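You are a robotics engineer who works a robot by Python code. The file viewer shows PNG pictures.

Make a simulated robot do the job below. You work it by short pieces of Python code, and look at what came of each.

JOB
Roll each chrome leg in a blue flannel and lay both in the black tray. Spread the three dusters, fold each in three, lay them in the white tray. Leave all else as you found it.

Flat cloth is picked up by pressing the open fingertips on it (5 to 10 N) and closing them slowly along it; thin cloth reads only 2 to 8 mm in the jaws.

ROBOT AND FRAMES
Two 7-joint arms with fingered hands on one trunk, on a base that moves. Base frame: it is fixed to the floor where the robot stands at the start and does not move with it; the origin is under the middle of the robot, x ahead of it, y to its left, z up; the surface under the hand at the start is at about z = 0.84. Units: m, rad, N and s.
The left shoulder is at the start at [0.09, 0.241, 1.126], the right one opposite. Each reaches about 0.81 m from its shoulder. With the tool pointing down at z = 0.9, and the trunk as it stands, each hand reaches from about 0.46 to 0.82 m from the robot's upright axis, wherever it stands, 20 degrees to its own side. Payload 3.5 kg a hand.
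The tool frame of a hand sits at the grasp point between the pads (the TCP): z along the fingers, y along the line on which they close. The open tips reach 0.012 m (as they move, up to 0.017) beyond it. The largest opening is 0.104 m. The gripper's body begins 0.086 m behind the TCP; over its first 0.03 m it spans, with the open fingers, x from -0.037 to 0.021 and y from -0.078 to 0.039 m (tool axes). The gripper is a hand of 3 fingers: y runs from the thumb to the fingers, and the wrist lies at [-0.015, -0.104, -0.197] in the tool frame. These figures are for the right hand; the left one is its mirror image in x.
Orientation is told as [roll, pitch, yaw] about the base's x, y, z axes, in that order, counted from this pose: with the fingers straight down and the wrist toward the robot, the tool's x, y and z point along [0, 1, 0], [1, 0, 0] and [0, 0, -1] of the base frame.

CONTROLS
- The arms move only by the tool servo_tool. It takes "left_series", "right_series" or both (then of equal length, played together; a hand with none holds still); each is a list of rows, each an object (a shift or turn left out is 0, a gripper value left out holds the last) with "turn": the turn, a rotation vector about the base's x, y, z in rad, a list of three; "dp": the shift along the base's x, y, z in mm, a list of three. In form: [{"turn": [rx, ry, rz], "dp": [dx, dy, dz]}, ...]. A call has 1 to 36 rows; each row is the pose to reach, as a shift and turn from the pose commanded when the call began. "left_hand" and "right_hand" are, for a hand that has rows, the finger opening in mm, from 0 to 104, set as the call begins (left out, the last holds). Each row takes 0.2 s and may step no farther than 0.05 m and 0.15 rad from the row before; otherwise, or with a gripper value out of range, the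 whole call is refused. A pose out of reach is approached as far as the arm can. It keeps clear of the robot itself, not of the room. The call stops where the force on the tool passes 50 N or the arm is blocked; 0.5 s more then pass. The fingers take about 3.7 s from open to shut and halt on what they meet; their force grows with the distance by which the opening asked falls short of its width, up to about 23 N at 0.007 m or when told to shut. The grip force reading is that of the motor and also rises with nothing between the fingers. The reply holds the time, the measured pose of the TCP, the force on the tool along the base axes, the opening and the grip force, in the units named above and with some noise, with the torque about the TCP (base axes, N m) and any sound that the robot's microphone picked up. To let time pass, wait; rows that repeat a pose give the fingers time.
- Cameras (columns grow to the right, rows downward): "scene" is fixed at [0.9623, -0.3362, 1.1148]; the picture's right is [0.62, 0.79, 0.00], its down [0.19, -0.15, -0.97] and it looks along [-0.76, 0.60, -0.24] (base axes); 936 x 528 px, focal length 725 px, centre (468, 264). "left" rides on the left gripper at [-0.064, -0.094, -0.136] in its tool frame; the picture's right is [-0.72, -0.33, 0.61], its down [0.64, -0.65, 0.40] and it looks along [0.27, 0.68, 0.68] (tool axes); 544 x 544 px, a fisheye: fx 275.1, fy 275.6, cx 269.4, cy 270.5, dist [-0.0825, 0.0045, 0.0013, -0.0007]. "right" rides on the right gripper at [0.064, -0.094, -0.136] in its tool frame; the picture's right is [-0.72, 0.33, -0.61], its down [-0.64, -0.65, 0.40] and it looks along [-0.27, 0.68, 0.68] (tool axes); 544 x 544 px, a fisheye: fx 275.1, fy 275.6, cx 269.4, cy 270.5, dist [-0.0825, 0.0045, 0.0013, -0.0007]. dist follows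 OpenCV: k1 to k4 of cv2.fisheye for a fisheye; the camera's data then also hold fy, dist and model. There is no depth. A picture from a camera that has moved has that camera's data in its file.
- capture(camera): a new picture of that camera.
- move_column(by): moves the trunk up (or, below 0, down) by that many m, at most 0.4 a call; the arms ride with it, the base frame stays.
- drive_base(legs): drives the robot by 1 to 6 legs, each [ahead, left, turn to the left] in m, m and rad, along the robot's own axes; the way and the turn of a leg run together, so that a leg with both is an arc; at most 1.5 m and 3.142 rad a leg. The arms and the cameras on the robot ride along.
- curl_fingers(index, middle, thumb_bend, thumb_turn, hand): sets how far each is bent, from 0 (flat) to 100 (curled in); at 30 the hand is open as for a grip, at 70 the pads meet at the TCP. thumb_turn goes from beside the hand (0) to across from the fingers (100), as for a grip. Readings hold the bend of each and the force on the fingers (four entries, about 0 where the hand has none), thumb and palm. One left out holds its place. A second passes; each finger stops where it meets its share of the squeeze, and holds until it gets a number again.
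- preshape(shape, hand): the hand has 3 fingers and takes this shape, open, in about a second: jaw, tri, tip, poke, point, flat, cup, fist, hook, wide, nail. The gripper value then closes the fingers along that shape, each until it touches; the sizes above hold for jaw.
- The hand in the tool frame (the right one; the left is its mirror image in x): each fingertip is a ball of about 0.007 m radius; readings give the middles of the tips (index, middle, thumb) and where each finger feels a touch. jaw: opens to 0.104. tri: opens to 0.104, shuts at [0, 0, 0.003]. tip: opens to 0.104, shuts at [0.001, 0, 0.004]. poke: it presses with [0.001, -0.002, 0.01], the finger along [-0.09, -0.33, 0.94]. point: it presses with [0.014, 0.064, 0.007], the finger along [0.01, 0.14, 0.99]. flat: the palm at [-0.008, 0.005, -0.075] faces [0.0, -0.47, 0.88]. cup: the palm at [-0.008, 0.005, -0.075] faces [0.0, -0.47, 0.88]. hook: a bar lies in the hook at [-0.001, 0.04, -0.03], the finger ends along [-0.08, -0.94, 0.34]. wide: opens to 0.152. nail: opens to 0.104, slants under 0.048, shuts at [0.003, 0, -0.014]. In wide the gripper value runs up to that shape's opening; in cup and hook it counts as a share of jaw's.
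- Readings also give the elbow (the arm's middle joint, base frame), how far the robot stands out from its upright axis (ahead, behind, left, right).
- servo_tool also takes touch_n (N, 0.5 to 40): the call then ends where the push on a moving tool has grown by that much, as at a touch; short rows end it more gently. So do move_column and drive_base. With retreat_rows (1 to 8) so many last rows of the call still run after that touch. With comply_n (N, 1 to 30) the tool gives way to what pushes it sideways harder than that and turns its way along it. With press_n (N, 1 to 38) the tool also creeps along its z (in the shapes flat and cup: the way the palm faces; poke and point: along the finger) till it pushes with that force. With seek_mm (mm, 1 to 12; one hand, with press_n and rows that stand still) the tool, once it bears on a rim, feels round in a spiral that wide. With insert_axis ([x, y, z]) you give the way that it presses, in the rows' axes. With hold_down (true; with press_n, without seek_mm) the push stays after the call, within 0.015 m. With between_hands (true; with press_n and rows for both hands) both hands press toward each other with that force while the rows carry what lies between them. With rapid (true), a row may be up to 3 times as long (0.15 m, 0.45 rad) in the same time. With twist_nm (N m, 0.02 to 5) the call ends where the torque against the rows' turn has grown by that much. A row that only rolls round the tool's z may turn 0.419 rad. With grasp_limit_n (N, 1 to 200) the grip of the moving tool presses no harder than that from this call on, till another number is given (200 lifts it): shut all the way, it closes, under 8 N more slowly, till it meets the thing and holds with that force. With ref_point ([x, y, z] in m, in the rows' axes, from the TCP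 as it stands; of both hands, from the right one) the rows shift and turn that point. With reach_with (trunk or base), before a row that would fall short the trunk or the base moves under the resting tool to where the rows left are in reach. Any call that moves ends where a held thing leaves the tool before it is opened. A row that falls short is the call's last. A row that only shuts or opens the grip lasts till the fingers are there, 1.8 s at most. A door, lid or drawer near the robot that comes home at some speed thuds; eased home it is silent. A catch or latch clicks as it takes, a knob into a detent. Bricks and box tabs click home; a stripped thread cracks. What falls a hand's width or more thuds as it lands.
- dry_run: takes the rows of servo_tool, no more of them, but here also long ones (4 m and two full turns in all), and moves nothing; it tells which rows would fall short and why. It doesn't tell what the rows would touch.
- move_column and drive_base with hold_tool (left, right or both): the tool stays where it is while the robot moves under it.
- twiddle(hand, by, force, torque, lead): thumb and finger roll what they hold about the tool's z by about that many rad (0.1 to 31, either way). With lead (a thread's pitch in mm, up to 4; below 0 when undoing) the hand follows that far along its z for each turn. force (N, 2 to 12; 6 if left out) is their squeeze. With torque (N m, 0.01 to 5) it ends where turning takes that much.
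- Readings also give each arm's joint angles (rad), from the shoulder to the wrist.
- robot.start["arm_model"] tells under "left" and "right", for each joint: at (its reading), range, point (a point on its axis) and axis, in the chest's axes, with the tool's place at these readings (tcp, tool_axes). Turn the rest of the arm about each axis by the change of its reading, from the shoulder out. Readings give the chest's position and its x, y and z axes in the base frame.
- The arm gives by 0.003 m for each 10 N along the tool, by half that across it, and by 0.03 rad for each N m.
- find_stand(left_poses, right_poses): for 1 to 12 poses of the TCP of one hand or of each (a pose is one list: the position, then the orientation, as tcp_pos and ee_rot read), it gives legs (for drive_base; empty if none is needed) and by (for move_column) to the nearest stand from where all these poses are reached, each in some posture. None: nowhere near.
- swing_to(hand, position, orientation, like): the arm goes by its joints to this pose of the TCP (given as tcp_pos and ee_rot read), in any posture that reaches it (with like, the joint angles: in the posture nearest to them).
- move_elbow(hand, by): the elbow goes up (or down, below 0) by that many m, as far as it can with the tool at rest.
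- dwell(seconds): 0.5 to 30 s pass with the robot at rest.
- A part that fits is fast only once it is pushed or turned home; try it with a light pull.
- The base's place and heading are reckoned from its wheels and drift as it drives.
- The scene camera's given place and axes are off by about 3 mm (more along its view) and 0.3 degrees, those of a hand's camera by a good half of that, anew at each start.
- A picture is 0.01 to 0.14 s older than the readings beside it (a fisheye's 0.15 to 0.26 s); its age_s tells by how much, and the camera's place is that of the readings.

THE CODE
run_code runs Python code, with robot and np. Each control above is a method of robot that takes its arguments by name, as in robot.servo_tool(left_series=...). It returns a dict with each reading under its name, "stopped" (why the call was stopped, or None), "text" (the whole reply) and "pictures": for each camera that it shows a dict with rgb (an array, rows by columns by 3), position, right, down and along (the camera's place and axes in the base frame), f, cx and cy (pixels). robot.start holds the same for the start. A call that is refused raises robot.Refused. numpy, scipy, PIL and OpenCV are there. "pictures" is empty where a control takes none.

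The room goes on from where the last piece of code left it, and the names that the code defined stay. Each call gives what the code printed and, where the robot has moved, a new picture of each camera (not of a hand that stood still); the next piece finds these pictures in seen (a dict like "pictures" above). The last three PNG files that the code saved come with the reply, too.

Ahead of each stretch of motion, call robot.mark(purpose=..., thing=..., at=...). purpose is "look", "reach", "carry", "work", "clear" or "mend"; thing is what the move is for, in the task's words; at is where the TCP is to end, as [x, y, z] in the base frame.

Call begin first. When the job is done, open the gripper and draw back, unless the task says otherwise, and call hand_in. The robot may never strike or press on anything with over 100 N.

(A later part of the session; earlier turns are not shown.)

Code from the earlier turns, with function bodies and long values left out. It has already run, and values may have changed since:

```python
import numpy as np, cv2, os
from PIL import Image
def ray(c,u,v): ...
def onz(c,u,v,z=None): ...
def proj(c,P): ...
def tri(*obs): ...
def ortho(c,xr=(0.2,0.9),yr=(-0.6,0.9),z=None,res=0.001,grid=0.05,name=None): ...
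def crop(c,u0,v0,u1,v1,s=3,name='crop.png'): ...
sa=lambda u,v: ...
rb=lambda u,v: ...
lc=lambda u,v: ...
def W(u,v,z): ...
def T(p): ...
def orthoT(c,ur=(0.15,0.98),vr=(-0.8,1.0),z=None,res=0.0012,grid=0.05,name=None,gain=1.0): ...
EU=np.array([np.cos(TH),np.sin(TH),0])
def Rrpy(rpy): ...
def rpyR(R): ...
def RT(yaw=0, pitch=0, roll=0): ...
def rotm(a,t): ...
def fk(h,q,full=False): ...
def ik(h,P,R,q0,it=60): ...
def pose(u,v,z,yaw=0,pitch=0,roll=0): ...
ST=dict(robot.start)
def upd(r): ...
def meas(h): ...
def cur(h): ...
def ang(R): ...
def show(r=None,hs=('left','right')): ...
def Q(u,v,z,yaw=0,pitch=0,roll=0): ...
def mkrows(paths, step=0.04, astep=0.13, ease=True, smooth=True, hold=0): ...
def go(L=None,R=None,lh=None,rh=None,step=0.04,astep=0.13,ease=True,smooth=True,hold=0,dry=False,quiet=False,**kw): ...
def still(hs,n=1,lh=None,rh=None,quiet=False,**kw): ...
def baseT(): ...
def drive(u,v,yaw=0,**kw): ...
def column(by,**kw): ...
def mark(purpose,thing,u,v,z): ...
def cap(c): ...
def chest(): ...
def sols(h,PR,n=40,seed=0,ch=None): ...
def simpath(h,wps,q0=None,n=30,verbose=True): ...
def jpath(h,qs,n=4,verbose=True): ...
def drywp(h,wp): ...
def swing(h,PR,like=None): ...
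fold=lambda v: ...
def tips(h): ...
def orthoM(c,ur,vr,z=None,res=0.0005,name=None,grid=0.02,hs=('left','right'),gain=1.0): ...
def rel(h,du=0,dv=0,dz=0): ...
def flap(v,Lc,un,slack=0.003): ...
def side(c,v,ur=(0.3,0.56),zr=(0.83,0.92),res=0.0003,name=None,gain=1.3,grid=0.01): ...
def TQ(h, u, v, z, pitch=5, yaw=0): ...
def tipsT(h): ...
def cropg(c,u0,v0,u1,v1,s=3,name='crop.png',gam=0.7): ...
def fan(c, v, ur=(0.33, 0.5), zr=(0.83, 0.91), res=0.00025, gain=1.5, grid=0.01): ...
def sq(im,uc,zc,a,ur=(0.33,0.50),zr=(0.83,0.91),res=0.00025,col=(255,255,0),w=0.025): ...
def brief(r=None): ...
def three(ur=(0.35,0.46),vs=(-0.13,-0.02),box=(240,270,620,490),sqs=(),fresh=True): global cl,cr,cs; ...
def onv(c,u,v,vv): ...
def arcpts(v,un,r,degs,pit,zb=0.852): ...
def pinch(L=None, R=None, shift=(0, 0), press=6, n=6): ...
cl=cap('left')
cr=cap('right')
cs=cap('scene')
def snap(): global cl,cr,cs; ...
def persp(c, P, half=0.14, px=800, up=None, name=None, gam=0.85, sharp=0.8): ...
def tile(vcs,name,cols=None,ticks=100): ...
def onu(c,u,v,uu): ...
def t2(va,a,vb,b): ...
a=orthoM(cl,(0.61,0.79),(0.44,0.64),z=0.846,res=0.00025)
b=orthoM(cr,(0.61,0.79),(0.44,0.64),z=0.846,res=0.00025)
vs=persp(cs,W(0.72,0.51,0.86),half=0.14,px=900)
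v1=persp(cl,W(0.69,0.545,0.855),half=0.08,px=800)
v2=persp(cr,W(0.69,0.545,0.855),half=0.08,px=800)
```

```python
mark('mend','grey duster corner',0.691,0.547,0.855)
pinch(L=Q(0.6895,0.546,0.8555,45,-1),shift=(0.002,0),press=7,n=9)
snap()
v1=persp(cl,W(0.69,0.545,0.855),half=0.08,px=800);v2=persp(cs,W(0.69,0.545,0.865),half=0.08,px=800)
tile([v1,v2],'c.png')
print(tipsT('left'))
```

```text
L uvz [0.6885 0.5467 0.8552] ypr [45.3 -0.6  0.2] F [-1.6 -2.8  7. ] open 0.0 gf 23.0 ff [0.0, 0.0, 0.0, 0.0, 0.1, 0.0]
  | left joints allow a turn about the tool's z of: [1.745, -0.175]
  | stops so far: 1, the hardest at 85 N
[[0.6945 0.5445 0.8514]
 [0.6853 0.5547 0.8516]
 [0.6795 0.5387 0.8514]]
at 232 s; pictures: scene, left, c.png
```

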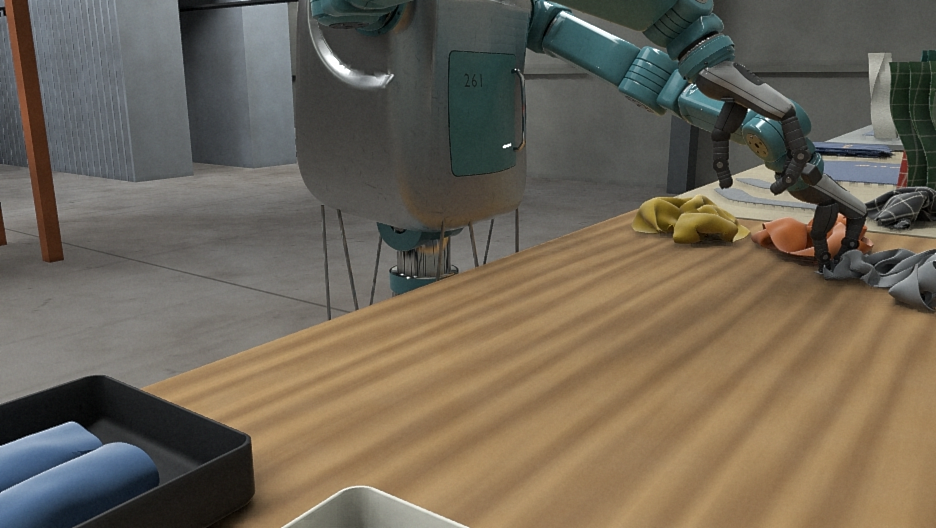

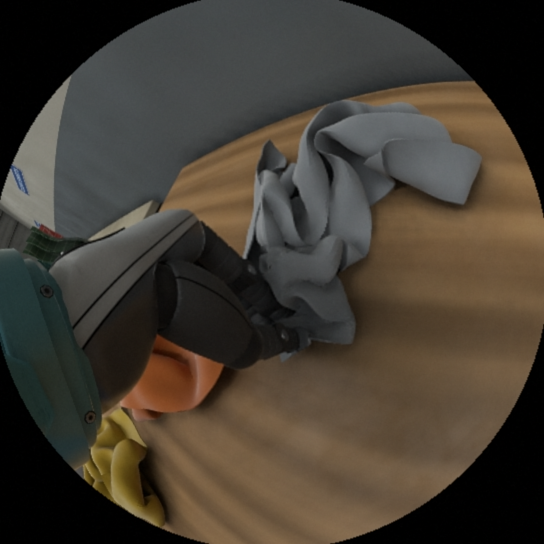

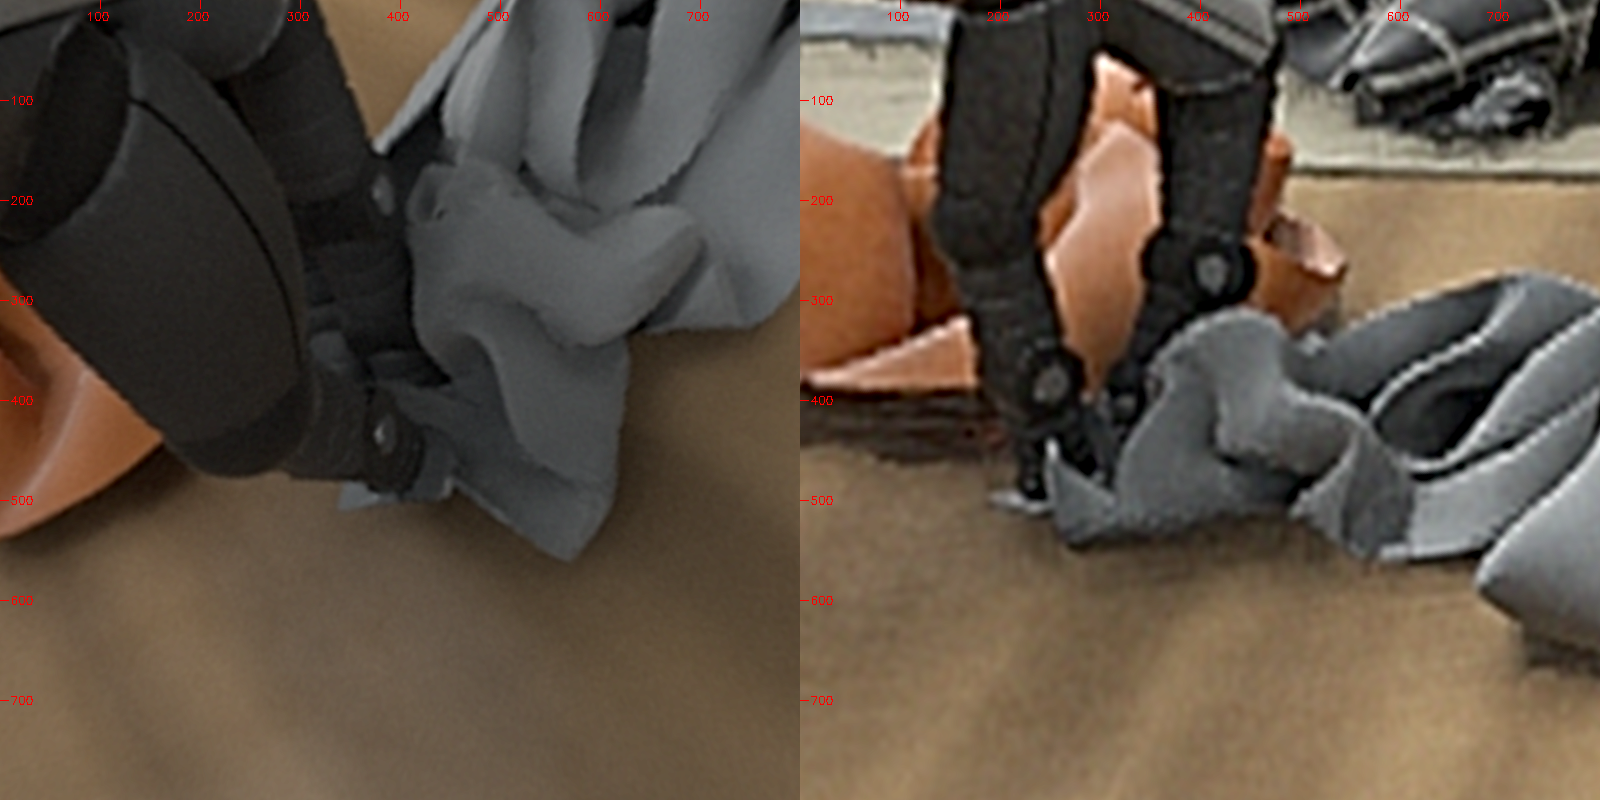

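```python
mark('carry','grey duster',0.62,0.48,1.26)
wp=[Q(0.69,0.525,0.98,25,-5),Q(0.66,0.49,1.12,5,-15),Q(0.62,0.48,1.26,0,-25)]
print(drywp('left',wp));simpath('left',wp)
go(L=[rel('left',0,-0.001,0.02),Q(0.688,0.538,0.905,40,-1)],step=0.02)
if ST['left_grasp_force']>12:
    go(L=wp,step=0.035)
snap()
v1=persp(cr,W(0.63,0.48,1.05),half=0.26,px=900);v2=persp(cs,W(0.63,0.48,1.05),half=0.26,px=900)
tile([v1,v2],'c.png')
```

```text
every row is in reach
[0.69  0.525 0.98 ] [ 1.35  0.23 -1.27  1.21  0.49 -1.5   1.35] elbow [0.3842 0.6929 1.1529] err 0.0001
[0.66 0.49 1.12] [ 1.52  0.36 -1.21  1.62  0.57 -1.55  1.16] elbow [0.3866 0.7314 1.2037] err 0.0
[0.62 0.48 1.26] [ 1.72  0.37 -1.1   1.78  0.65 -1.69  1.11] elbow [0.3858 0.7374 1.2663] err 0.0
L uvz [0.6881 0.5389 0.9024] ypr [39.8 -1.2  0.1] F [-0.5 -0.7 -0.1] open 0.0 gf 22.7 ff [0.0, 0.1, 0.1, 0.0, 0.0, 0.0]
  | left joints allow a turn about the tool's z of: [1.745, -0.349]
  | stops so far: 1, the hardest at 85 N
L uvz [0.6201 0.4809 1.2572] ypr [ -0.2 -25.2   0.2] F [-0.7 -2.2 -0.5] open 0.0 gf 22.8 ff [0.0, 0.0, 0.0, 0.0, 0.0, 0.1]
  | left joints allow a turn about the tool's z of: [2.443, -1.92]
  | stops so far: 1, the hardest at 85 N
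at 238 s; pictures: scene, left, c.png
```

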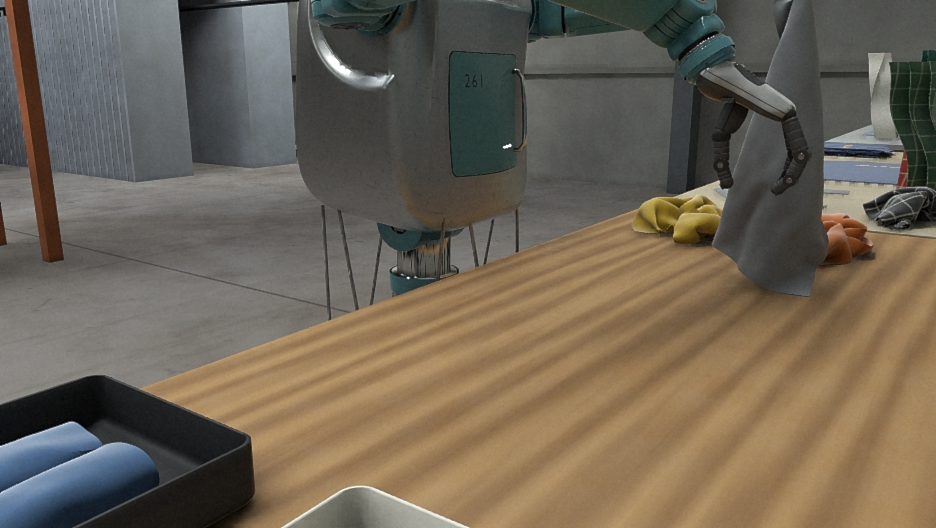

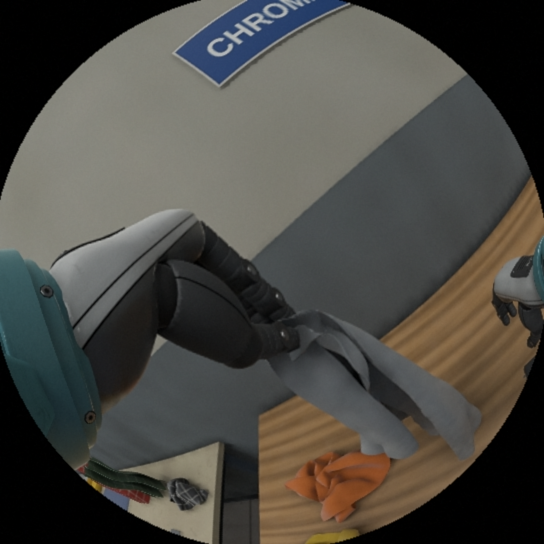

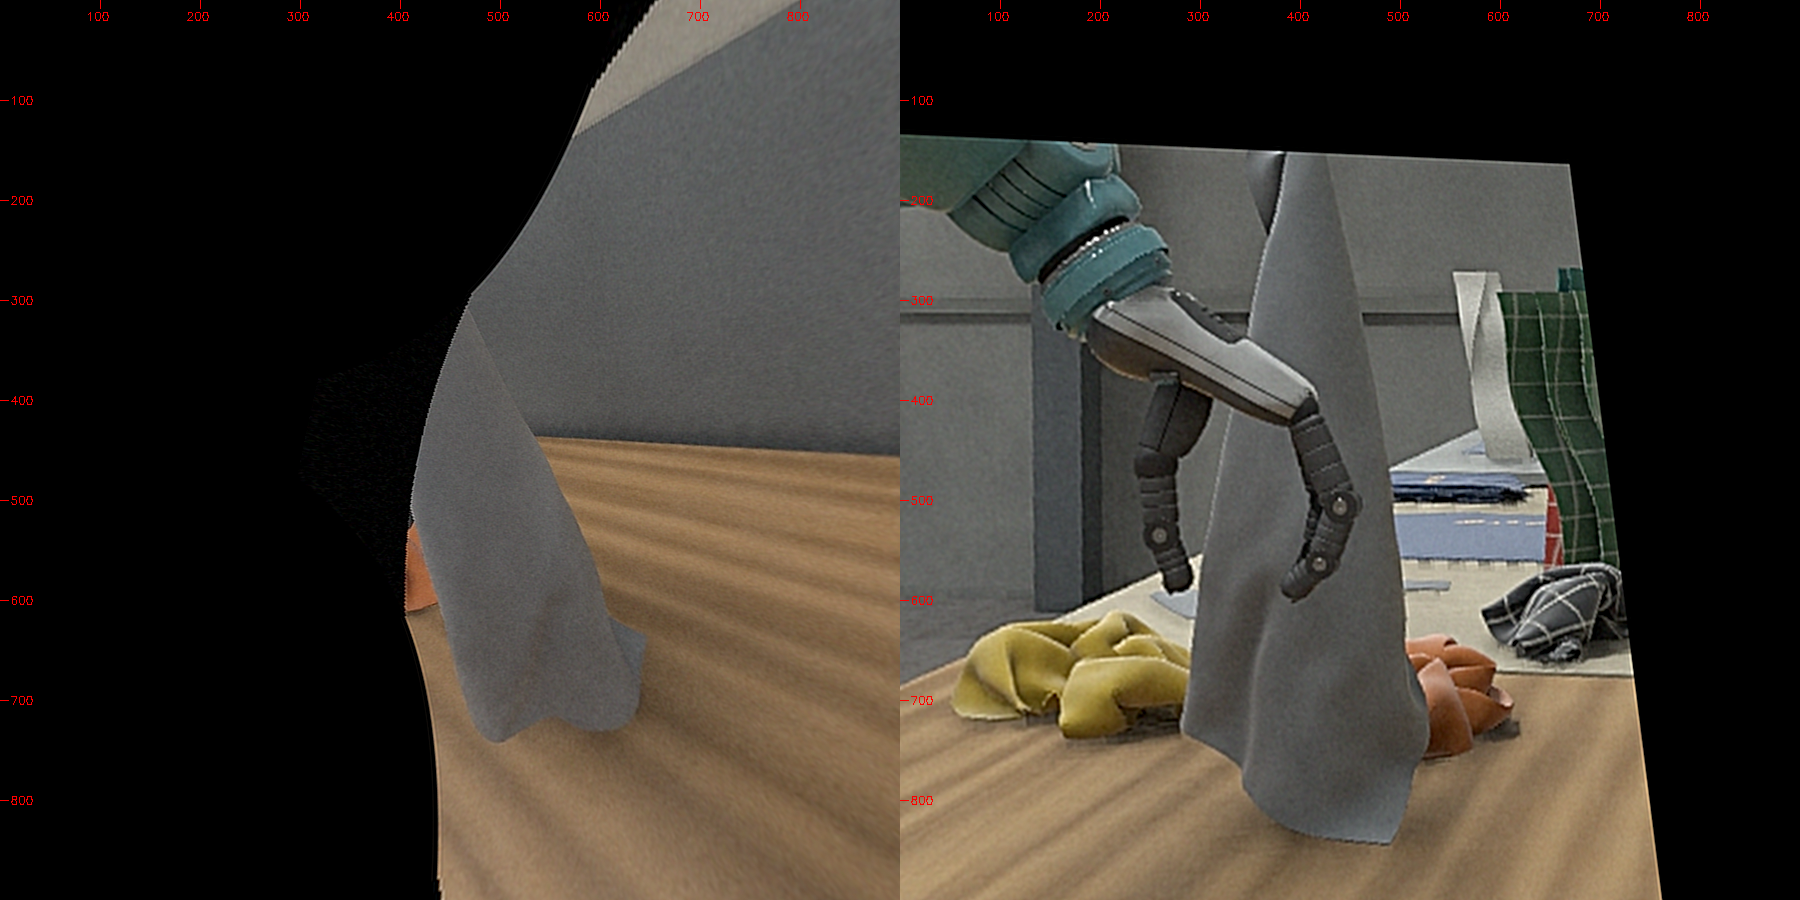

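```python
snap()
v0=persp(cl,W(0.62,0.48,1.08),half=0.16,px=1000,up=EU,gam=0.7);v1=persp(cr,W(0.63,0.46,0.93),half=0.14,px=1000,gam=0.7);v2=persp(cs,W(0.63,0.48,0.97),half=0.16,px=900,gam=0.7)
tile([v0],'a.png');tile([v1],'b.png');tile([v2],'c.png')
print(T(cl['position']),T(cr['position']))
```

```text
[0.4779 0.4179 1.34  ] [0.5251 0.3542 1.1355]
at 242 s; pictures: a.png, b.png, c.png
```

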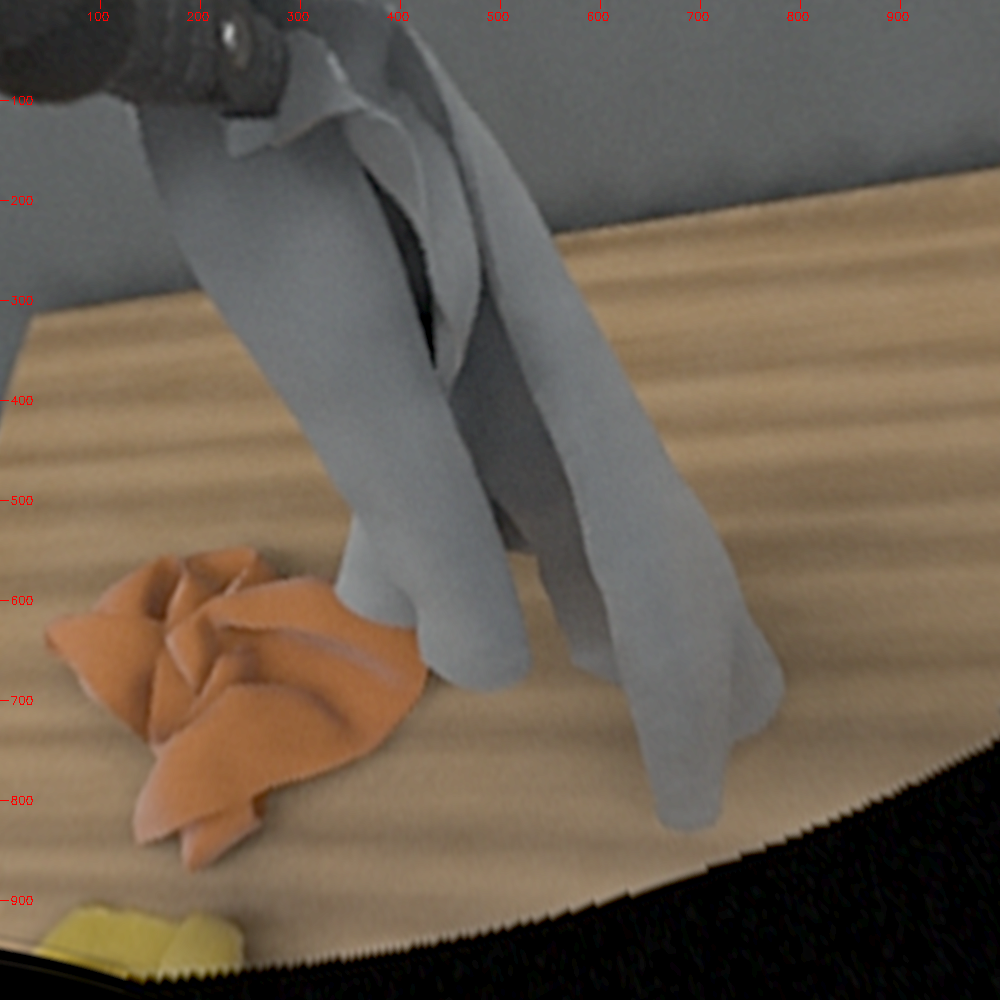

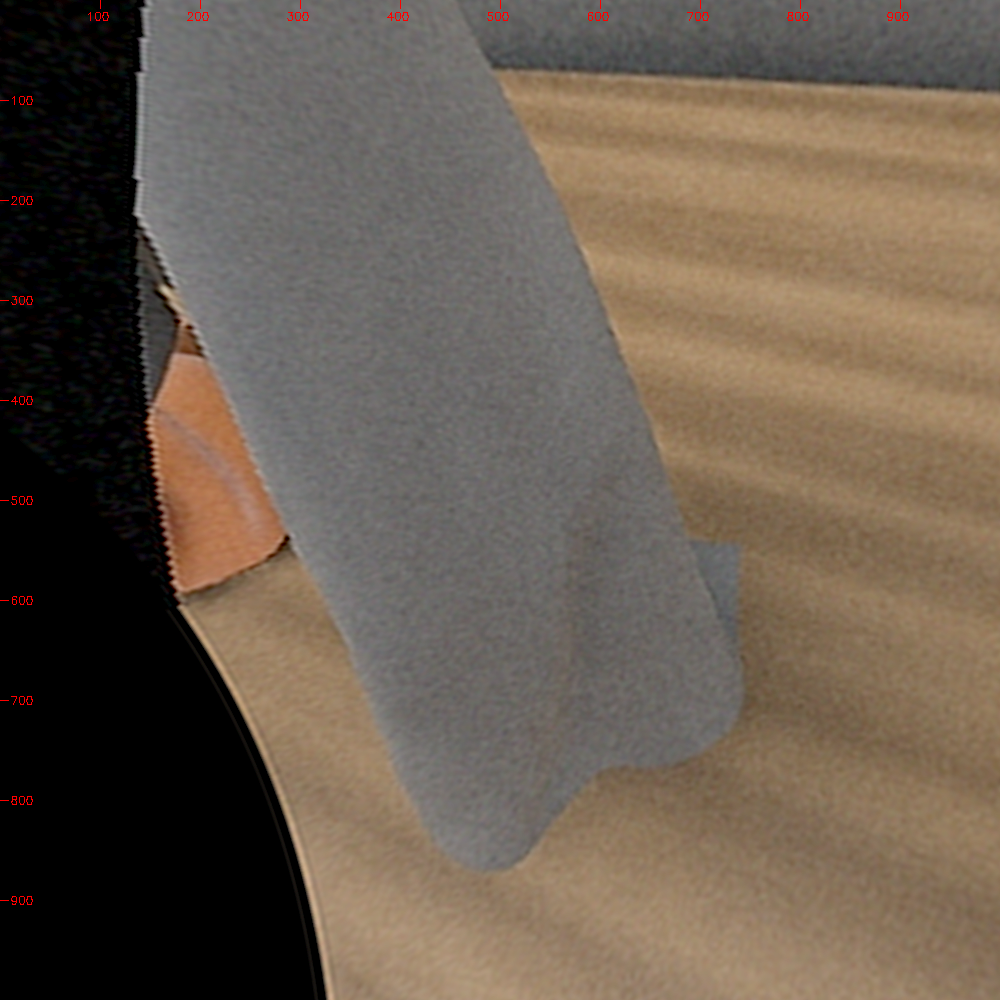

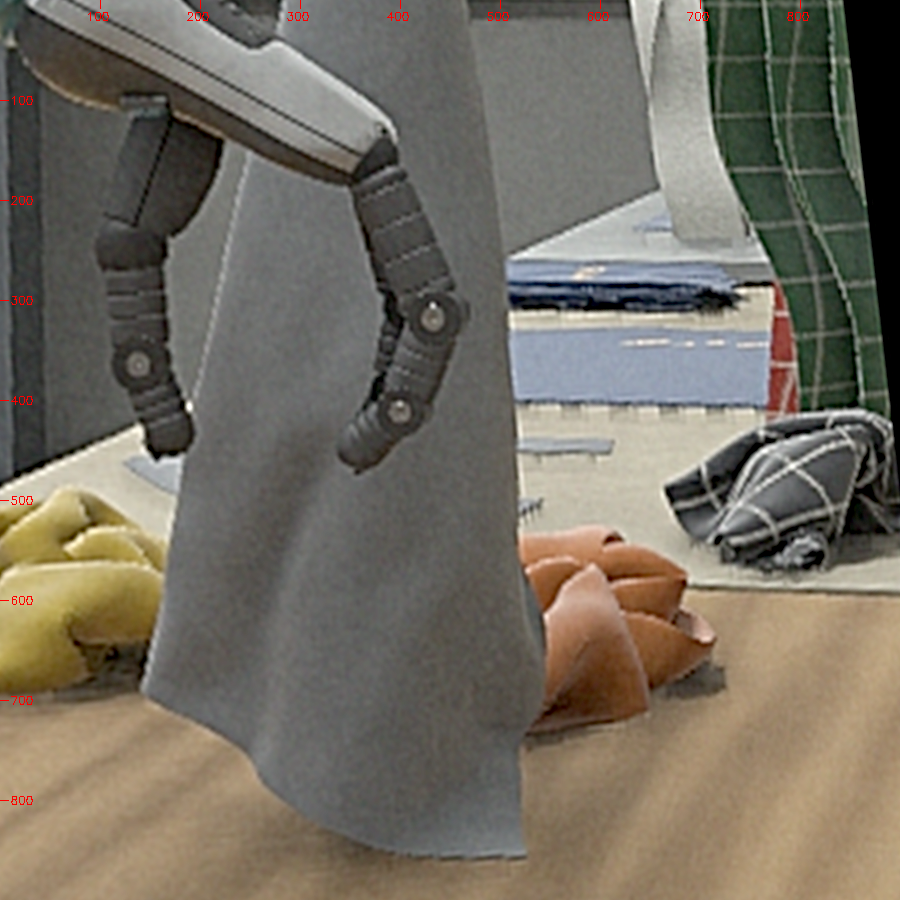

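```python
print('C',t2(v2,(525,857),v1,(742,545)))
print('flute',t2(v2,(145,692),v1,(490,868)),t2(v0,(690,830),v1,(490,868)),t2(v0,(690,830),v2,(145,692)))
print('dip',t2(v0,(733,745),v1,(600,768)),t2(v2,(245,748),v1,(600,768)))
print('2nd',t2(v0,(780,700),v1,(735,725)))
for p in [(505,548),(535,555),(575,665),(490,690),(350,600),(447,395),(420,200)]:
    o,d=np.array(v0['position']),ray(v0,*p)
    d=d[1] if isinstance(d,tuple) else d
    print(p,[tuple(T(o+d*(z-o[2])/d[2]).round(3)) for z in (1.15,1.05,1.0,0.95)])
print(T(onz(v1,175,320,0.95)),T(onz(v1,150,410,0.97)))
Image.fromarray(cv2.resize(cr['rgb'][0:260,0:260],None,fx=4,fy=4,interpolation=cv2.INTER_CUBIC)).save('a.png')
```

```text
C (array([0.6736, 0.407 , 0.8457]), [0.0058, 0.0058])
flute (array([0.5373, 0.4317, 0.8903]), [0.0068, 0.0068]) (array([0.5462, 0.4381, 0.8794]), [0.0016, 0.0016]) (array([0.538 , 0.4355, 0.8897]), [0.0085, 0.0085])
dip (array([0.5794, 0.4151, 0.896 ]), [0.0018, 0.0018]) (array([0.5758, 0.4178, 0.8756]), [0.0063, 0.0063])
2nd (array([0.6101, 0.39  , 0.8637]), [0.0007, 0.0007])
(505, 548) [(np.float64(0.569), np.float64(0.462), np.float64(1.15)), (np.float64(0.617), np.float64(0.485), np.float64(1.05)), (np.float64(0.641), np.float64(0.497), np.float64(1.0)), (np.float64(0.665), np.float64(0.509), np.float64(0.95))]
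(535, 555) [(np.float64(0.567), np.float64(0.455), np.float64(1.15)), (np.float64(0.614), np.float64(0.475), np.float64(1.05)), (np.float64(0.637), np.float64(0.485), np.float64(1.0)), (np.float64(0.66), np.float64(0.494), np.float64(0.95))]
(575, 665) [(np.float64(0.541), np.float64(0.447), np.float64(1.15)), (np.float64(0.573), np.float64(0.462), np.float64(1.05)), (np.float64(0.59), np.float64(0.47), np.float64(1.0)), (np.float64(0.606), np.float64(0.478), np.float64(0.95))]
(490, 690) [(np.float64(0.536), np.float64(0.465), np.float64(1.15)), (np.float64(0.567), np.float64(0.49), np.float64(1.05)), (np.float64(0.583), np.float64(0.503), np.float64(1.0)), (np.float64(0.598), np.float64(0.515), np.float64(0.95))]
(350, 600) [(np.float64(0.56), np.float64(0.499), np.float64(1.15)), (np.float64(0.603), np.float64(0.541), np.float64(1.05)), (np.float64(0.625), np.float64(0.563), np.float64(1.0)), (np.float64(0.646), np.float64(0.584), np.float64(0.95))]
(447, 395) [(np.float64(0.613), np.float64(0.477), np.float64(1.15)), (np.float64(0.685), np.float64(0.508), np.float64(1.05)), (np.float64(0.721), np.float64(0.524), np.float64(1.0)), (np.float64(0.756), np.float64(0.539), np.float64(0.95))]
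(420, 200) [(np.float64(0.683), np.float64(0.487), np.float64(1.15)), (np.float64(0.791), np.float64(0.523), np.float64(1.05)), (np.float64(0.845), np.float64(0.542), np.float64(1.0)), (np.float64(0.899), np.float64(0.56), np.float64(0.95))]
[0.6542 0.5884 0.95  ] [0.6092 0.5489 0.97  ]
at 242 s; pictures: a.png
```

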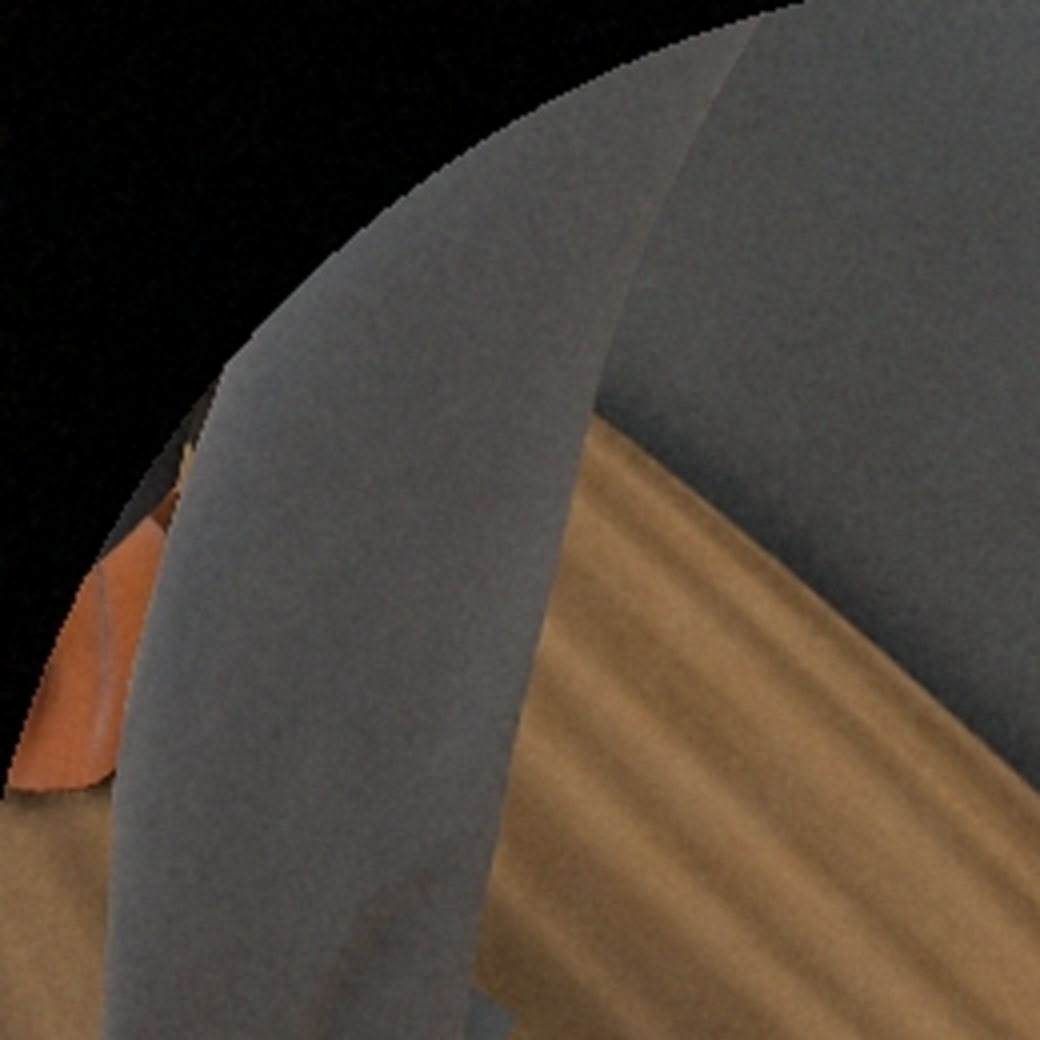

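```python
b=baseT();print(b)
def B(a,l,z,yaw=0,pitch=0,roll=0):
    b=baseT();c,s=np.cos(np.radians(b[2])),np.sin(np.radians(b[2]))
    return Q(b[0]+a*c-l*s,b[1]+a*s+l*c,z,yaw+b[2],pitch,roll)
print([j['range'] for j in robot.start['arm_model']['left']['joints']] if 'joints' in robot.start['arm_model']['left'] else robot.start['arm_model']['left'].keys())
for wp in ([B(0.55,0.10,1.33,-40,-30),B(0.52,0.10,1.37,-85,-35)],[B(0.55,0.10,1.33,-50,-30),B(0.50,0.08,1.37,-105,-35)]):
    print(drywp('left',wp));simpath('left',wp)
for yaw,roll in((0,75),(20,75),(35,75),(20,60),(20,90)):
    wp=[B(0.55,-0.12,1.02,yaw/2,0,roll/2),B(0.54,-0.05,1.02,yaw,0,roll),B(0.52,0.07,1.01,yaw,0,roll)]
    print(yaw,roll,drywp('right',wp));simpath('right',wp)
```

```text
[0.0389 0.4138 0.0741]
dict_keys(['at', 'range', 'point', 'axis', 'slides', 'tcp', 'tool_axes'])
every row is in reach
[0.5888 0.5145 1.33  ] [ 1.65  0.65 -0.78  1.76  1.28 -1.24  0.35] elbow [0.3497 0.8182 1.2526] err 0.0002
[0.5588 0.5145 1.37  ] [ 1.68  0.45 -0.56  1.15  1.97 -1.52 -0.58] elbow [0.3756 0.768  1.2646] err 0.0002
every row is in reach
[0.5888 0.5145 1.33  ] [ 1.62  0.64 -0.74  1.65  1.47 -1.21  0.1 ] elbow [0.3515 0.8158 1.247 ] err 0.0
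[0.5388 0.4945 1.37  ] [ 1.79  0.26 -0.56  0.77  2.11 -1.8  -0.85] elbow [0.3875 0.7148 1.2978] err 0.0
0 75 every row is in reach
[0.589  0.2945 1.02  ] [ 1.56  0.9  -1.66  1.86 -2.09  0.6  -1.71] elbow [ 0.306  -0.0484  1.2124] err 0.0001
[0.579  0.3645 1.02  ] [ 1.08  0.82 -1.37  1.74 -2.26  0.04 -1.47] elbow [ 0.2889 -0.0308  1.1161] err 0.0001
[0.5588 0.4845 1.01  ] [ 0.79  0.43 -1.04  1.72 -2.61  0.36 -1.46] elbow [0.2883 0.0656 1.0271] err 0.0002
20 75 every row is in reach
[0.589  0.2945 1.02  ] [ 1.57  0.88 -1.66  1.74 -1.68  0.53 -2.21] elbow [ 0.3099 -0.0447  1.2133] err 0.0002
[0.579  0.3645 1.02  ] [ 0.83  0.54 -0.76  1.37 -1.12  0.81 -2.97] elbow [0.2921 0.0318 1.0513] err 0.0002
[0.5588 0.4845 1.01  ] [ 0.87  0.36 -0.94  1.4  -1.33  0.57 -2.78] elbow [0.3123 0.087  1.041 ] err 0.0
35 75 right hand would fall short: row 2, 3 (row 2: joint 7 at its end (1 is at the shoulder); short by 0.018 m and 0.175 rad; another posture of the arm reaches the last pose; with reach_with the robot looks for a place from which the rows are in reach)
[0.589  0.2945 1.02  ] [ 1.52  0.86 -1.58  1.64 -1.4   0.59 -2.59] elbow [ 0.3146 -0.0387  1.2042] err 0.0002
[0.579  0.3645 1.02  ] [ 0.82  0.31 -0.46  1.08 -1.31  1.31 -2.97] elbow [0.3096 0.0905 1.0367] err 0.0599
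[0.5588 0.4845 1.01  ] [ 0.78 -0.03 -0.3   1.09 -1.7   1.28 -2.97] elbow [0.3079 0.1863 1.0206] err 0.0585
20 60 every row is in reach
[0.589  0.2945 1.02  ] [ 1.63  0.85 -1.69  1.77 -1.84  0.64 -2.09] elbow [ 0.3181 -0.0373  1.2246] err 0.0002
[0.579  0.3645 1.02  ] [ 1.22  0.72 -1.32  1.5  -1.02  0.55 -2.9 ] elbow [ 0.3211 -0.008   1.1374] err 0.0002
[0.5588 0.4845 1.01  ] [ 1.39  0.48 -1.63  1.51 -1.28  0.25 -2.48] elbow [0.3668 0.0565 1.1577] err 0.0001
20 90 every row is in reach
[0.589  0.2945 1.02  ] [ 1.49  0.91 -1.61  1.7  -1.48  0.45 -2.39] elbow [ 0.3023 -0.0498  1.1983] err 0.0002
[0.579  0.3645 1.02  ] [ 0.61  0.06  0.    1.22 -1.56  1.3  -2.97] elbow [0.2689 0.1512 0.9889] err 0.0007
[0.5588 0.4845 1.01  ] [ 0.55 -0.12 -0.15  1.26 -1.7   1.1  -2.97] elbow [0.2535 0.2118 0.9817] err 0.0005
at 242 s; pictures: scene
```

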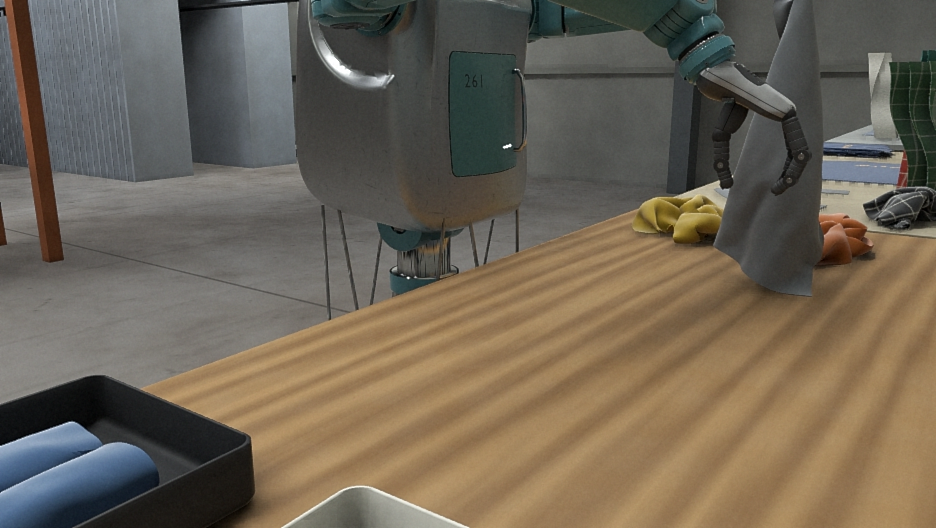

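```python
print(robot.start['arm_model']['right']['range'])
def rot2(a,l,deg):
    c,s=np.cos(np.radians(deg)),np.sin(np.radians(deg));return a*c+l*s,-a*s+l*c
for nm,by,hy,dv0,dv1,uL,uR in (('alpha',-35,-70,-0.42,-0.18,0.615,0.275),('beta',35,70,0.42,0.18,0.275,0.615),('alpha0',0,-45,-0.15,0.10,0.67,0.33),('beta0',0,45,0.15,-0.10,0.33,0.67)):
    print('==',nm)
    for h,uu,l0 in(('left',uL,0.17),('right',uR,-0.17)):
        wp=[B(0.52,l0,1.2,0,-10)]
        for dv,z in((dv0,1.13),((dv0+dv1)/2,0.97),(dv1,0.87)):
            a,l=rot2(uu,dv,by);wp.append(B(a,l,z,hy-by,-5))
        print(h,drywp(h,wp)[:200]);simpath(h,wp)
```

```text
[[-1.15192, 2.96706], [-0.40143, 2.56563], [-2.56563, 2.56563], [0.03491, 2.51327], [-2.86234, 2.86234], [-2.00713, 2.00713], [-3.00197, 3.00197]]
== alpha
left left hand would fall short: row 2, 3 (row 2: the arm is stretched; short by 0.033 m and 0.07 rad; another posture of the arm reaches the last pose; with reach_with the robot looks for a place from whi
[0.5587 0.5845 1.2   ] [ 1.58  0.69 -0.96  2.03  0.94 -1.79  1.05] elbow [0.3445 0.8262 1.2314] err 0.0
[0.7836 0.4235 1.13  ] [ 1.7  -0.06 -1.07  0.43  1.23 -1.01 -0.18] elbow [0.3965 0.6075 1.259 ] err 0.0328
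[0.7146 0.5217 0.97  ] [ 1.53 -0.06 -1.29  0.06  1.73 -0.9  -0.7 ] elbow [0.3948 0.6051 1.2029] err 0.0404
[0.6456 0.6199 0.87  ] [ 1.31  0.13 -0.71  0.06  1.42 -0.91 -1.09] elbow [0.3873 0.6723 1.1525] err 0.0761
right every row is in reach
[0.5591 0.2445 1.2   ] [ 2.13  0.79 -1.64  2.02 -1.95  1.4  -1.87] elbow [ 0.3075 -0.0236  1.3393] err 0.0001
[0.5053 0.2281 1.13  ] [ 2.08  0.64 -1.73  2.14 -1.91  1.82 -1.13] elbow [0.3373 0.0123 1.3355] err 0.0001
[0.4363 0.3263 0.97  ] [ 1.74  0.23 -1.92  2.16 -2.11  1.88 -0.59] elbow [0.3974 0.1273 1.2469] err 0.0001
[0.3674 0.4245 0.87  ] [ 1.44 -0.18 -2.05  1.85 -2.2   1.92 -0.38] elbow [0.3789 0.2496 1.1585] err 0.0001
== beta
left every row is in reach
[0.5587 0.5845 1.2   ] [ 1.58  0.69 -0.96  2.03  0.94 -1.79  1.05] elbow [0.3445 0.8262 1.2314] err 0.0
[0.5048 0.6007 1.13  ] [ 1.87  0.67 -1.5   2.15  1.12 -1.98  1.93] elbow [0.3456 0.8171 1.2891] err 0.0002
[0.4361 0.5023 0.97  ] [ 1.62  0.29 -1.83  2.18  0.94 -1.98  2.48] elbow [0.3936 0.7107 1.2162] err 0.0001
[0.3674 0.404  0.87  ] [ 1.39 -0.13 -2.01  1.88  0.88 -1.97  2.72] elbow [0.3777 0.585  1.144 ] err 0.0001
right right hand would fall short: row 2, 3, 4 (row 2: joint 7 at its end (1 is at the shoulder); short by 0.054 m and 0.122 rad; another posture of the arm reaches the last pose; with reach_with the robot 
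[0.5591 0.2445 1.2   ] [ 2.13  0.79 -1.64  2.02 -1.95  1.4  -1.87] elbow [ 0.3075 -0.0236  1.3393] err 0.0001
[0.7836 0.4061 1.13  ] [ 1.76  0.06 -1.42  0.59 -1.75  0.92 -2.97] elbow [0.399  0.1799 1.2673] err 0.0804
[0.7149 0.3077 0.97  ] [ 1.69  0.38 -1.92  1.07 -1.51  0.54 -2.97] elbow [0.3879 0.0836 1.2323] err 0.0803
[0.6462 0.2093 0.87  ] [ 1.64  0.64 -2.17  1.32 -1.57  0.23 -2.97] elbow [0.3538 0.0102 1.213 ] err 0.0099
== alpha0
left left hand would fall short: row 2, 3 (row 2: the arm is stretched; short by 0.034 m and 0.07 rad; another posture of the arm reaches the last pose; with reach_with the robot looks for a place from whi
[0.5587 0.5845 1.2   ] [ 1.58  0.69 -0.96  2.03  0.94 -1.79  1.05] elbow [0.3445 0.8262 1.2314] err 0.0
[0.7091 0.2647 1.13  ] [ 1.81 -0.37 -1.55  0.24  1.75 -0.92 -0.19] elbow [0.3655 0.5149 1.2753] err 0.0272
[0.7089 0.3897 0.97  ] [ 1.54  0.02 -1.64  0.67  1.68 -0.7  -0.21] elbow [0.3969 0.6297 1.1977] err 0.0247
[0.7088 0.5147 0.87  ] [ 1.33  0.25 -1.53  0.66  1.8  -0.62 -0.6 ] elbow [0.3803 0.6973 1.1399] err 0.0001
right right hand would fall short: row 4 (row 4: joint 2, 6 at its end (1 is at the shoulder); short by 0.012 m and 0.0 rad; no clear posture reaches the last pose from here; it does with the base 0.0 m ahe
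[0.5591 0.2445 1.2   ] [ 2.13  0.79 -1.64  2.02 -1.95  1.4  -1.87] elbow [ 0.3075 -0.0236  1.3393] err 0.0001
[0.3691 0.2642 1.13  ] [ 2.2   0.41 -1.65  2.43 -1.44  1.97 -0.43] elbow [0.3483 0.0772 1.3806] err 0.0
[0.3689 0.3892 0.97  ] [ 1.85 -0.15 -1.96  2.05 -1.73  1.84 -0.18] elbow [0.3894 0.2408 1.2789] err 0.0001
[0.3688 0.5142 0.87  ] [ 1.28 -0.37 -1.91  1.4  -2.23  1.98 -0.48] elbow [0.3447 0.3048 1.1259] err 0.0274
== beta0
left every row is in reach
[0.5587 0.5845 1.2   ] [ 1.58  0.69 -0.96  2.03  0.94 -1.79  1.05] elbow [0.3445 0.8262 1.2314] err 0.0
[0.3687 0.5642 1.13  ] [ 2.2   0.43 -1.66  2.45  1.7  -1.98  2.7 ] elbow [0.3455 0.7519 1.3797] err 0.0
[0.3689 0.4392 0.97  ] [ 1.85 -0.13 -1.96  2.07  1.4  -1.85  2.97] elbow [0.3908 0.587  1.2782] err 0.0001
[0.369  0.3142 0.87  ] [ 1.3  -0.37 -1.92  1.42  0.94 -1.98  2.68] elbow [0.3463 0.5165 1.1297] err 0.0206
right right hand would fall short: row 2, 3, 4 (row 2: the arm would meet the other arm; short by 0.073 m and 0.175 rad; another posture of the arm reaches the last pose; with reach_with the robot looks for
[0.5591 0.2445 1.2   ] [ 2.13  0.79 -1.64  2.02 -1.95  1.4  -1.87] elbow [ 0.3075 -0.0236  1.3393] err 0.0001
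[0.7087 0.5647 1.13  ] [ 1.76 -0.24 -1.38  0.53 -1.77  0.93 -2.97] elbow [0.3825 0.2688 1.2676] err 0.061
[0.7089 0.4397 0.97  ] [ 1.68  0.12 -1.93  0.86 -1.47  0.54 -2.97] elbow [0.4004 0.162  1.2314] err 0.0651
[0.709  0.3147 0.87  ] [ 1.46  0.43 -1.77  1.05 -1.84  0.43 -2.97] elbow [0.3758 0.0703 1.1712] err 0.0944
at 242 s; pictures: scene
```

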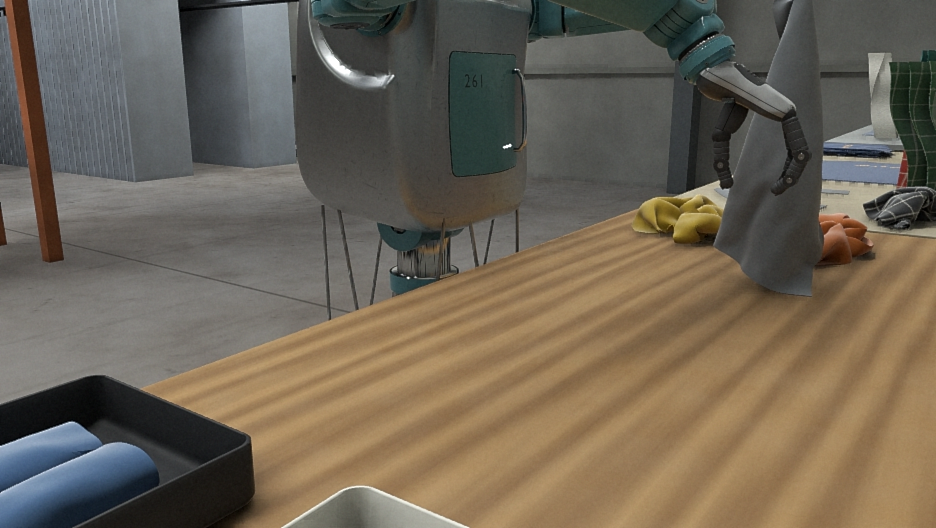

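```python
for by,bu,dv0,dv1,yl,pl,yr,pr in ((-20,-0.03,-0.27,-0.04,-40,-20,-50,5),(-25,-0.01,-0.33,-0.10,-45,-22,-60,5),(-15,-0.04,-0.24,-0.01,-35,-20,-45,8)):
    print('==',by,bu)
    for h,uu,l0,hy,pp in(('left',0.635,0.17,yl,pl),('right',0.285,-0.17,yr,pr)):
        wp=[B(0.52,l0,1.2,0,-10)]
        for dv,z in((dv0,1.12),((dv0+dv1)/2,0.96),(dv1,0.868)):
            a,l=rot2(uu-bu,dv,by);wp.append(B(a,l,z,hy-by,pp))
        print(h,drywp(h,wp)[:160]);simpath(h,wp)
```

```text
== -20 -0.03
left every row is in reach
[0.5587 0.5845 1.2   ] [ 1.58  0.69 -0.96  2.03  0.94 -1.79  1.05] elbow [0.3445 0.8262 1.2314] err 0.0
[0.7562 0.3885 1.12  ] [ 1.54  0.04 -1.15  0.93  0.72 -0.94  0.57] elbow [0.3989 0.6385 1.2109] err 0.0002
[0.7167 0.4965 0.96  ] [ 1.18  0.42 -1.2   1.32  0.53 -0.75  0.71] elbow [0.3549 0.7507 1.1133] err 0.0001
[0.6772 0.6045 0.868 ] [ 0.97  0.68 -1.2   1.39  0.48 -0.48  0.7 ] elbow [0.2966 0.82   1.0845] err 0.0
right every row is in reach
[0.5591 0.2445 1.2   ] [ 2.13  0.79 -1.64  2.02 -1.95  1.4  -1.87] elbow [ 0.3075 -0.0236  1.3393] err 0.0001
[0.4274 0.2683 1.12  ] [ 2.1   0.62 -1.66  2.29 -1.67  1.78 -1.  ] elbow [0.3378 0.0194 1.3449] err 0.0001
[0.388  0.3763 0.96  ] [ 1.76  0.13 -1.91  2.17 -1.98  1.73 -0.55] elbow [0.3998 0.1593 1.2563] err 0.0001
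[0.3485 0.4844 0.868 ] [ 1.51 -0.29 -2.03  1.75 -2.07  1.7  -0.47] elbow [0.3741 0.2799 1.1808] err 0.0001
== -25 -0.01
left every row is in reach
[0.5587 0.5845 1.2   ] [ 1.58  0.69 -0.96  2.03  0.94 -1.79  1.05] elbow [0.3445 0.8262 1.2314] err 0.0
[0.763  0.3883 1.12  ] [ 1.54  0.05 -1.15  0.92  0.7  -0.89  0.58] elbow [0.3987 0.6385 1.2084] err 0.0002
[0.7142 0.4924 0.96  ] [ 1.16  0.43 -1.2   1.35  0.46 -0.73  0.76] elbow [0.3515 0.7528 1.1083] err 0.0001
[0.6655 0.5966 0.868 ] [ 0.92  0.7  -1.18  1.46  0.35 -0.48  0.81] elbow [0.2864 0.8243 1.0766] err 0.0
right every row is in reach
[0.5591 0.2445 1.2   ] [ 2.13  0.79 -1.64  2.02 -1.95  1.4  -1.87] elbow [ 0.3075 -0.0236  1.3393] err 0.0001
[0.4459 0.2399 1.12  ] [ 2.09  0.69 -1.68  2.25 -1.7   1.79 -1.04] elbow [0.328  0.0002 1.3376] err 0.0001
[0.3972 0.3441 0.96  ] [ 1.75  0.23 -1.91  2.21 -1.99  1.75 -0.53] elbow [0.3973 0.1275 1.252 ] err 0.0001
[0.3485 0.4483 0.868 ] [ 1.49 -0.18 -2.02  1.85 -2.08  1.75 -0.39] elbow [0.3826 0.2505 1.174 ] err 0.0001
== -15 -0.04
left every row is in reach
[0.5587 0.5845 1.2   ] [ 1.58  0.69 -0.96  2.03  0.94 -1.79  1.05] elbow [0.3445 0.8262 1.2314] err 0.0
[0.7531 0.3576 1.12  ] [ 1.56 -0.05 -1.16  0.84  0.7  -0.92  0.59] elbow [0.3969 0.6108 1.2169] err 0.0002
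[0.7232 0.4687 0.96  ] [ 1.21  0.34 -1.23  1.25  0.5  -0.75  0.74] elbow [0.3645 0.7264 1.1165] err 0.0001
[0.6933 0.5797 0.868 ] [ 1.02  0.59 -1.24  1.3   0.47 -0.48  0.72] elbow [0.314  0.7972 1.0847] err 0.0
right every row is in reach
[0.5591 0.2445 1.2   ] [ 2.13  0.79 -1.64  2.02 -1.95  1.4  -1.87] elbow [ 0.3075 -0.0236  1.3393] err 0.0001
[0.4151 0.2666 1.12  ] [ 2.11  0.64 -1.65  2.31 -1.61  1.76 -1.  ] elbow [0.3329 0.012  1.3451] err 0.0001
[0.3852 0.3776 0.96  ] [ 1.77  0.15 -1.9   2.17 -1.95  1.68 -0.57] elbow [0.3993 0.1518 1.2586] err 0.0001
[0.3553 0.4887 0.868 ] [ 1.53 -0.26 -2.01  1.72 -2.05  1.64 -0.52] elbow [0.3775 0.273  1.1845] err 0.0001
at 242 s; pictures: scene
```

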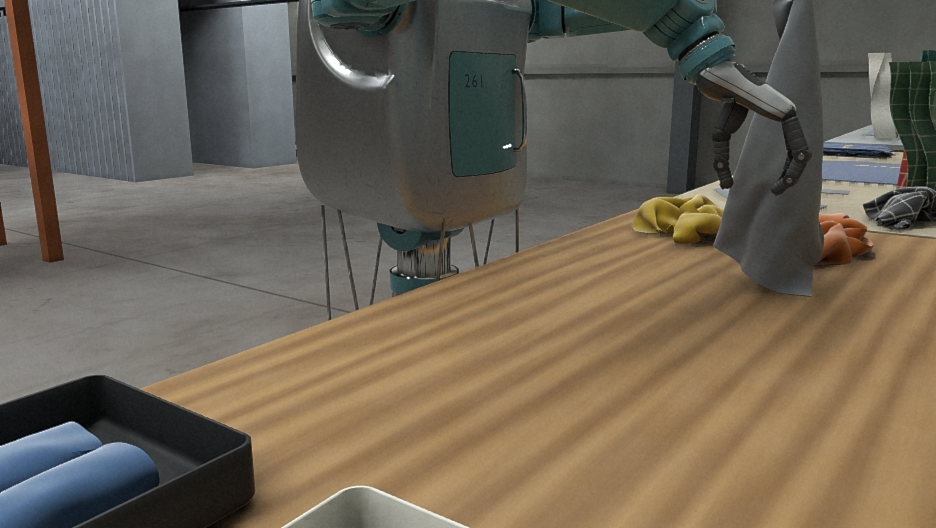

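```python
mark('carry','grey duster',0.50,-0.047,1.32)
go(L=[B(0.56,0.08,1.305,-35,-26),B(0.53,0.10,1.32,-95,-27)],R=[B(0.565,-0.128,1.0,2,0,20),B(0.54,-0.125,1.0,5,0,52)],rh=40,astep=0.11)
drive(-0.03,0.04,-20)
snap()
P=meas('left')[0].copy();P[2]=0.99
v0=persp(cl,P+[0,0,0.1],half=0.16,px=900,up=EU,gam=0.7);v1=persp(cr,P,half=0.14,px=900,gam=0.7);v2=persp(cs,P,half=0.14,px=900,gam=0.7)
tile([v0],'a.png');tile([v1,v2],'b.png')
```

```text
L uvz [0.5689 0.5159 1.3169] ypr [-95.1 -27.2  -0.1] F [-0.7 -1.8  0.3] open 0.0 gf 23.2 ff [0.0, 0.1, 0.1, 0.1, 0.1, 0.1]
R uvz [0.5788 0.2892 1.0008] ypr [ 4.9 -0.3 52. ] F [ 1.5 -2.4 -2.3] open 0.0409 gf 0.0 ff [0.0, 0.0, 0.1, 0.0, 0.0, 0.0]
  | left joints allow a turn about the tool's z of: [0.349, -3.142]
  | right joints allow a turn about the tool's z of: [0.0, 0.0]
  | stops so far: 1, the hardest at 85 N
base [ -0.0327   0.0347 -19.521 ]
L uvz [ 0.5041 -0.0448  1.3169] ypr [-114.6  -27.2   -0.1] F [-1.2 -1.3  0.3] open 0.0 gf 23.5 ff [0.1, 0.0, 0.0, 0.0, 0.0, 0.0]
R uvz [ 0.4371 -0.2612  1.0004] ypr [-14.7  -0.3  52. ] F [ 0.3 -2.5 -3.1] open 0.0409 gf 0.0 ff [0.0, 0.0, 0.0, 0.0, 0.1, 0.0]
  | stops so far: 1, the hardest at 85 N
at 249 s; pictures: scene, right, left, a.png, b.png
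```

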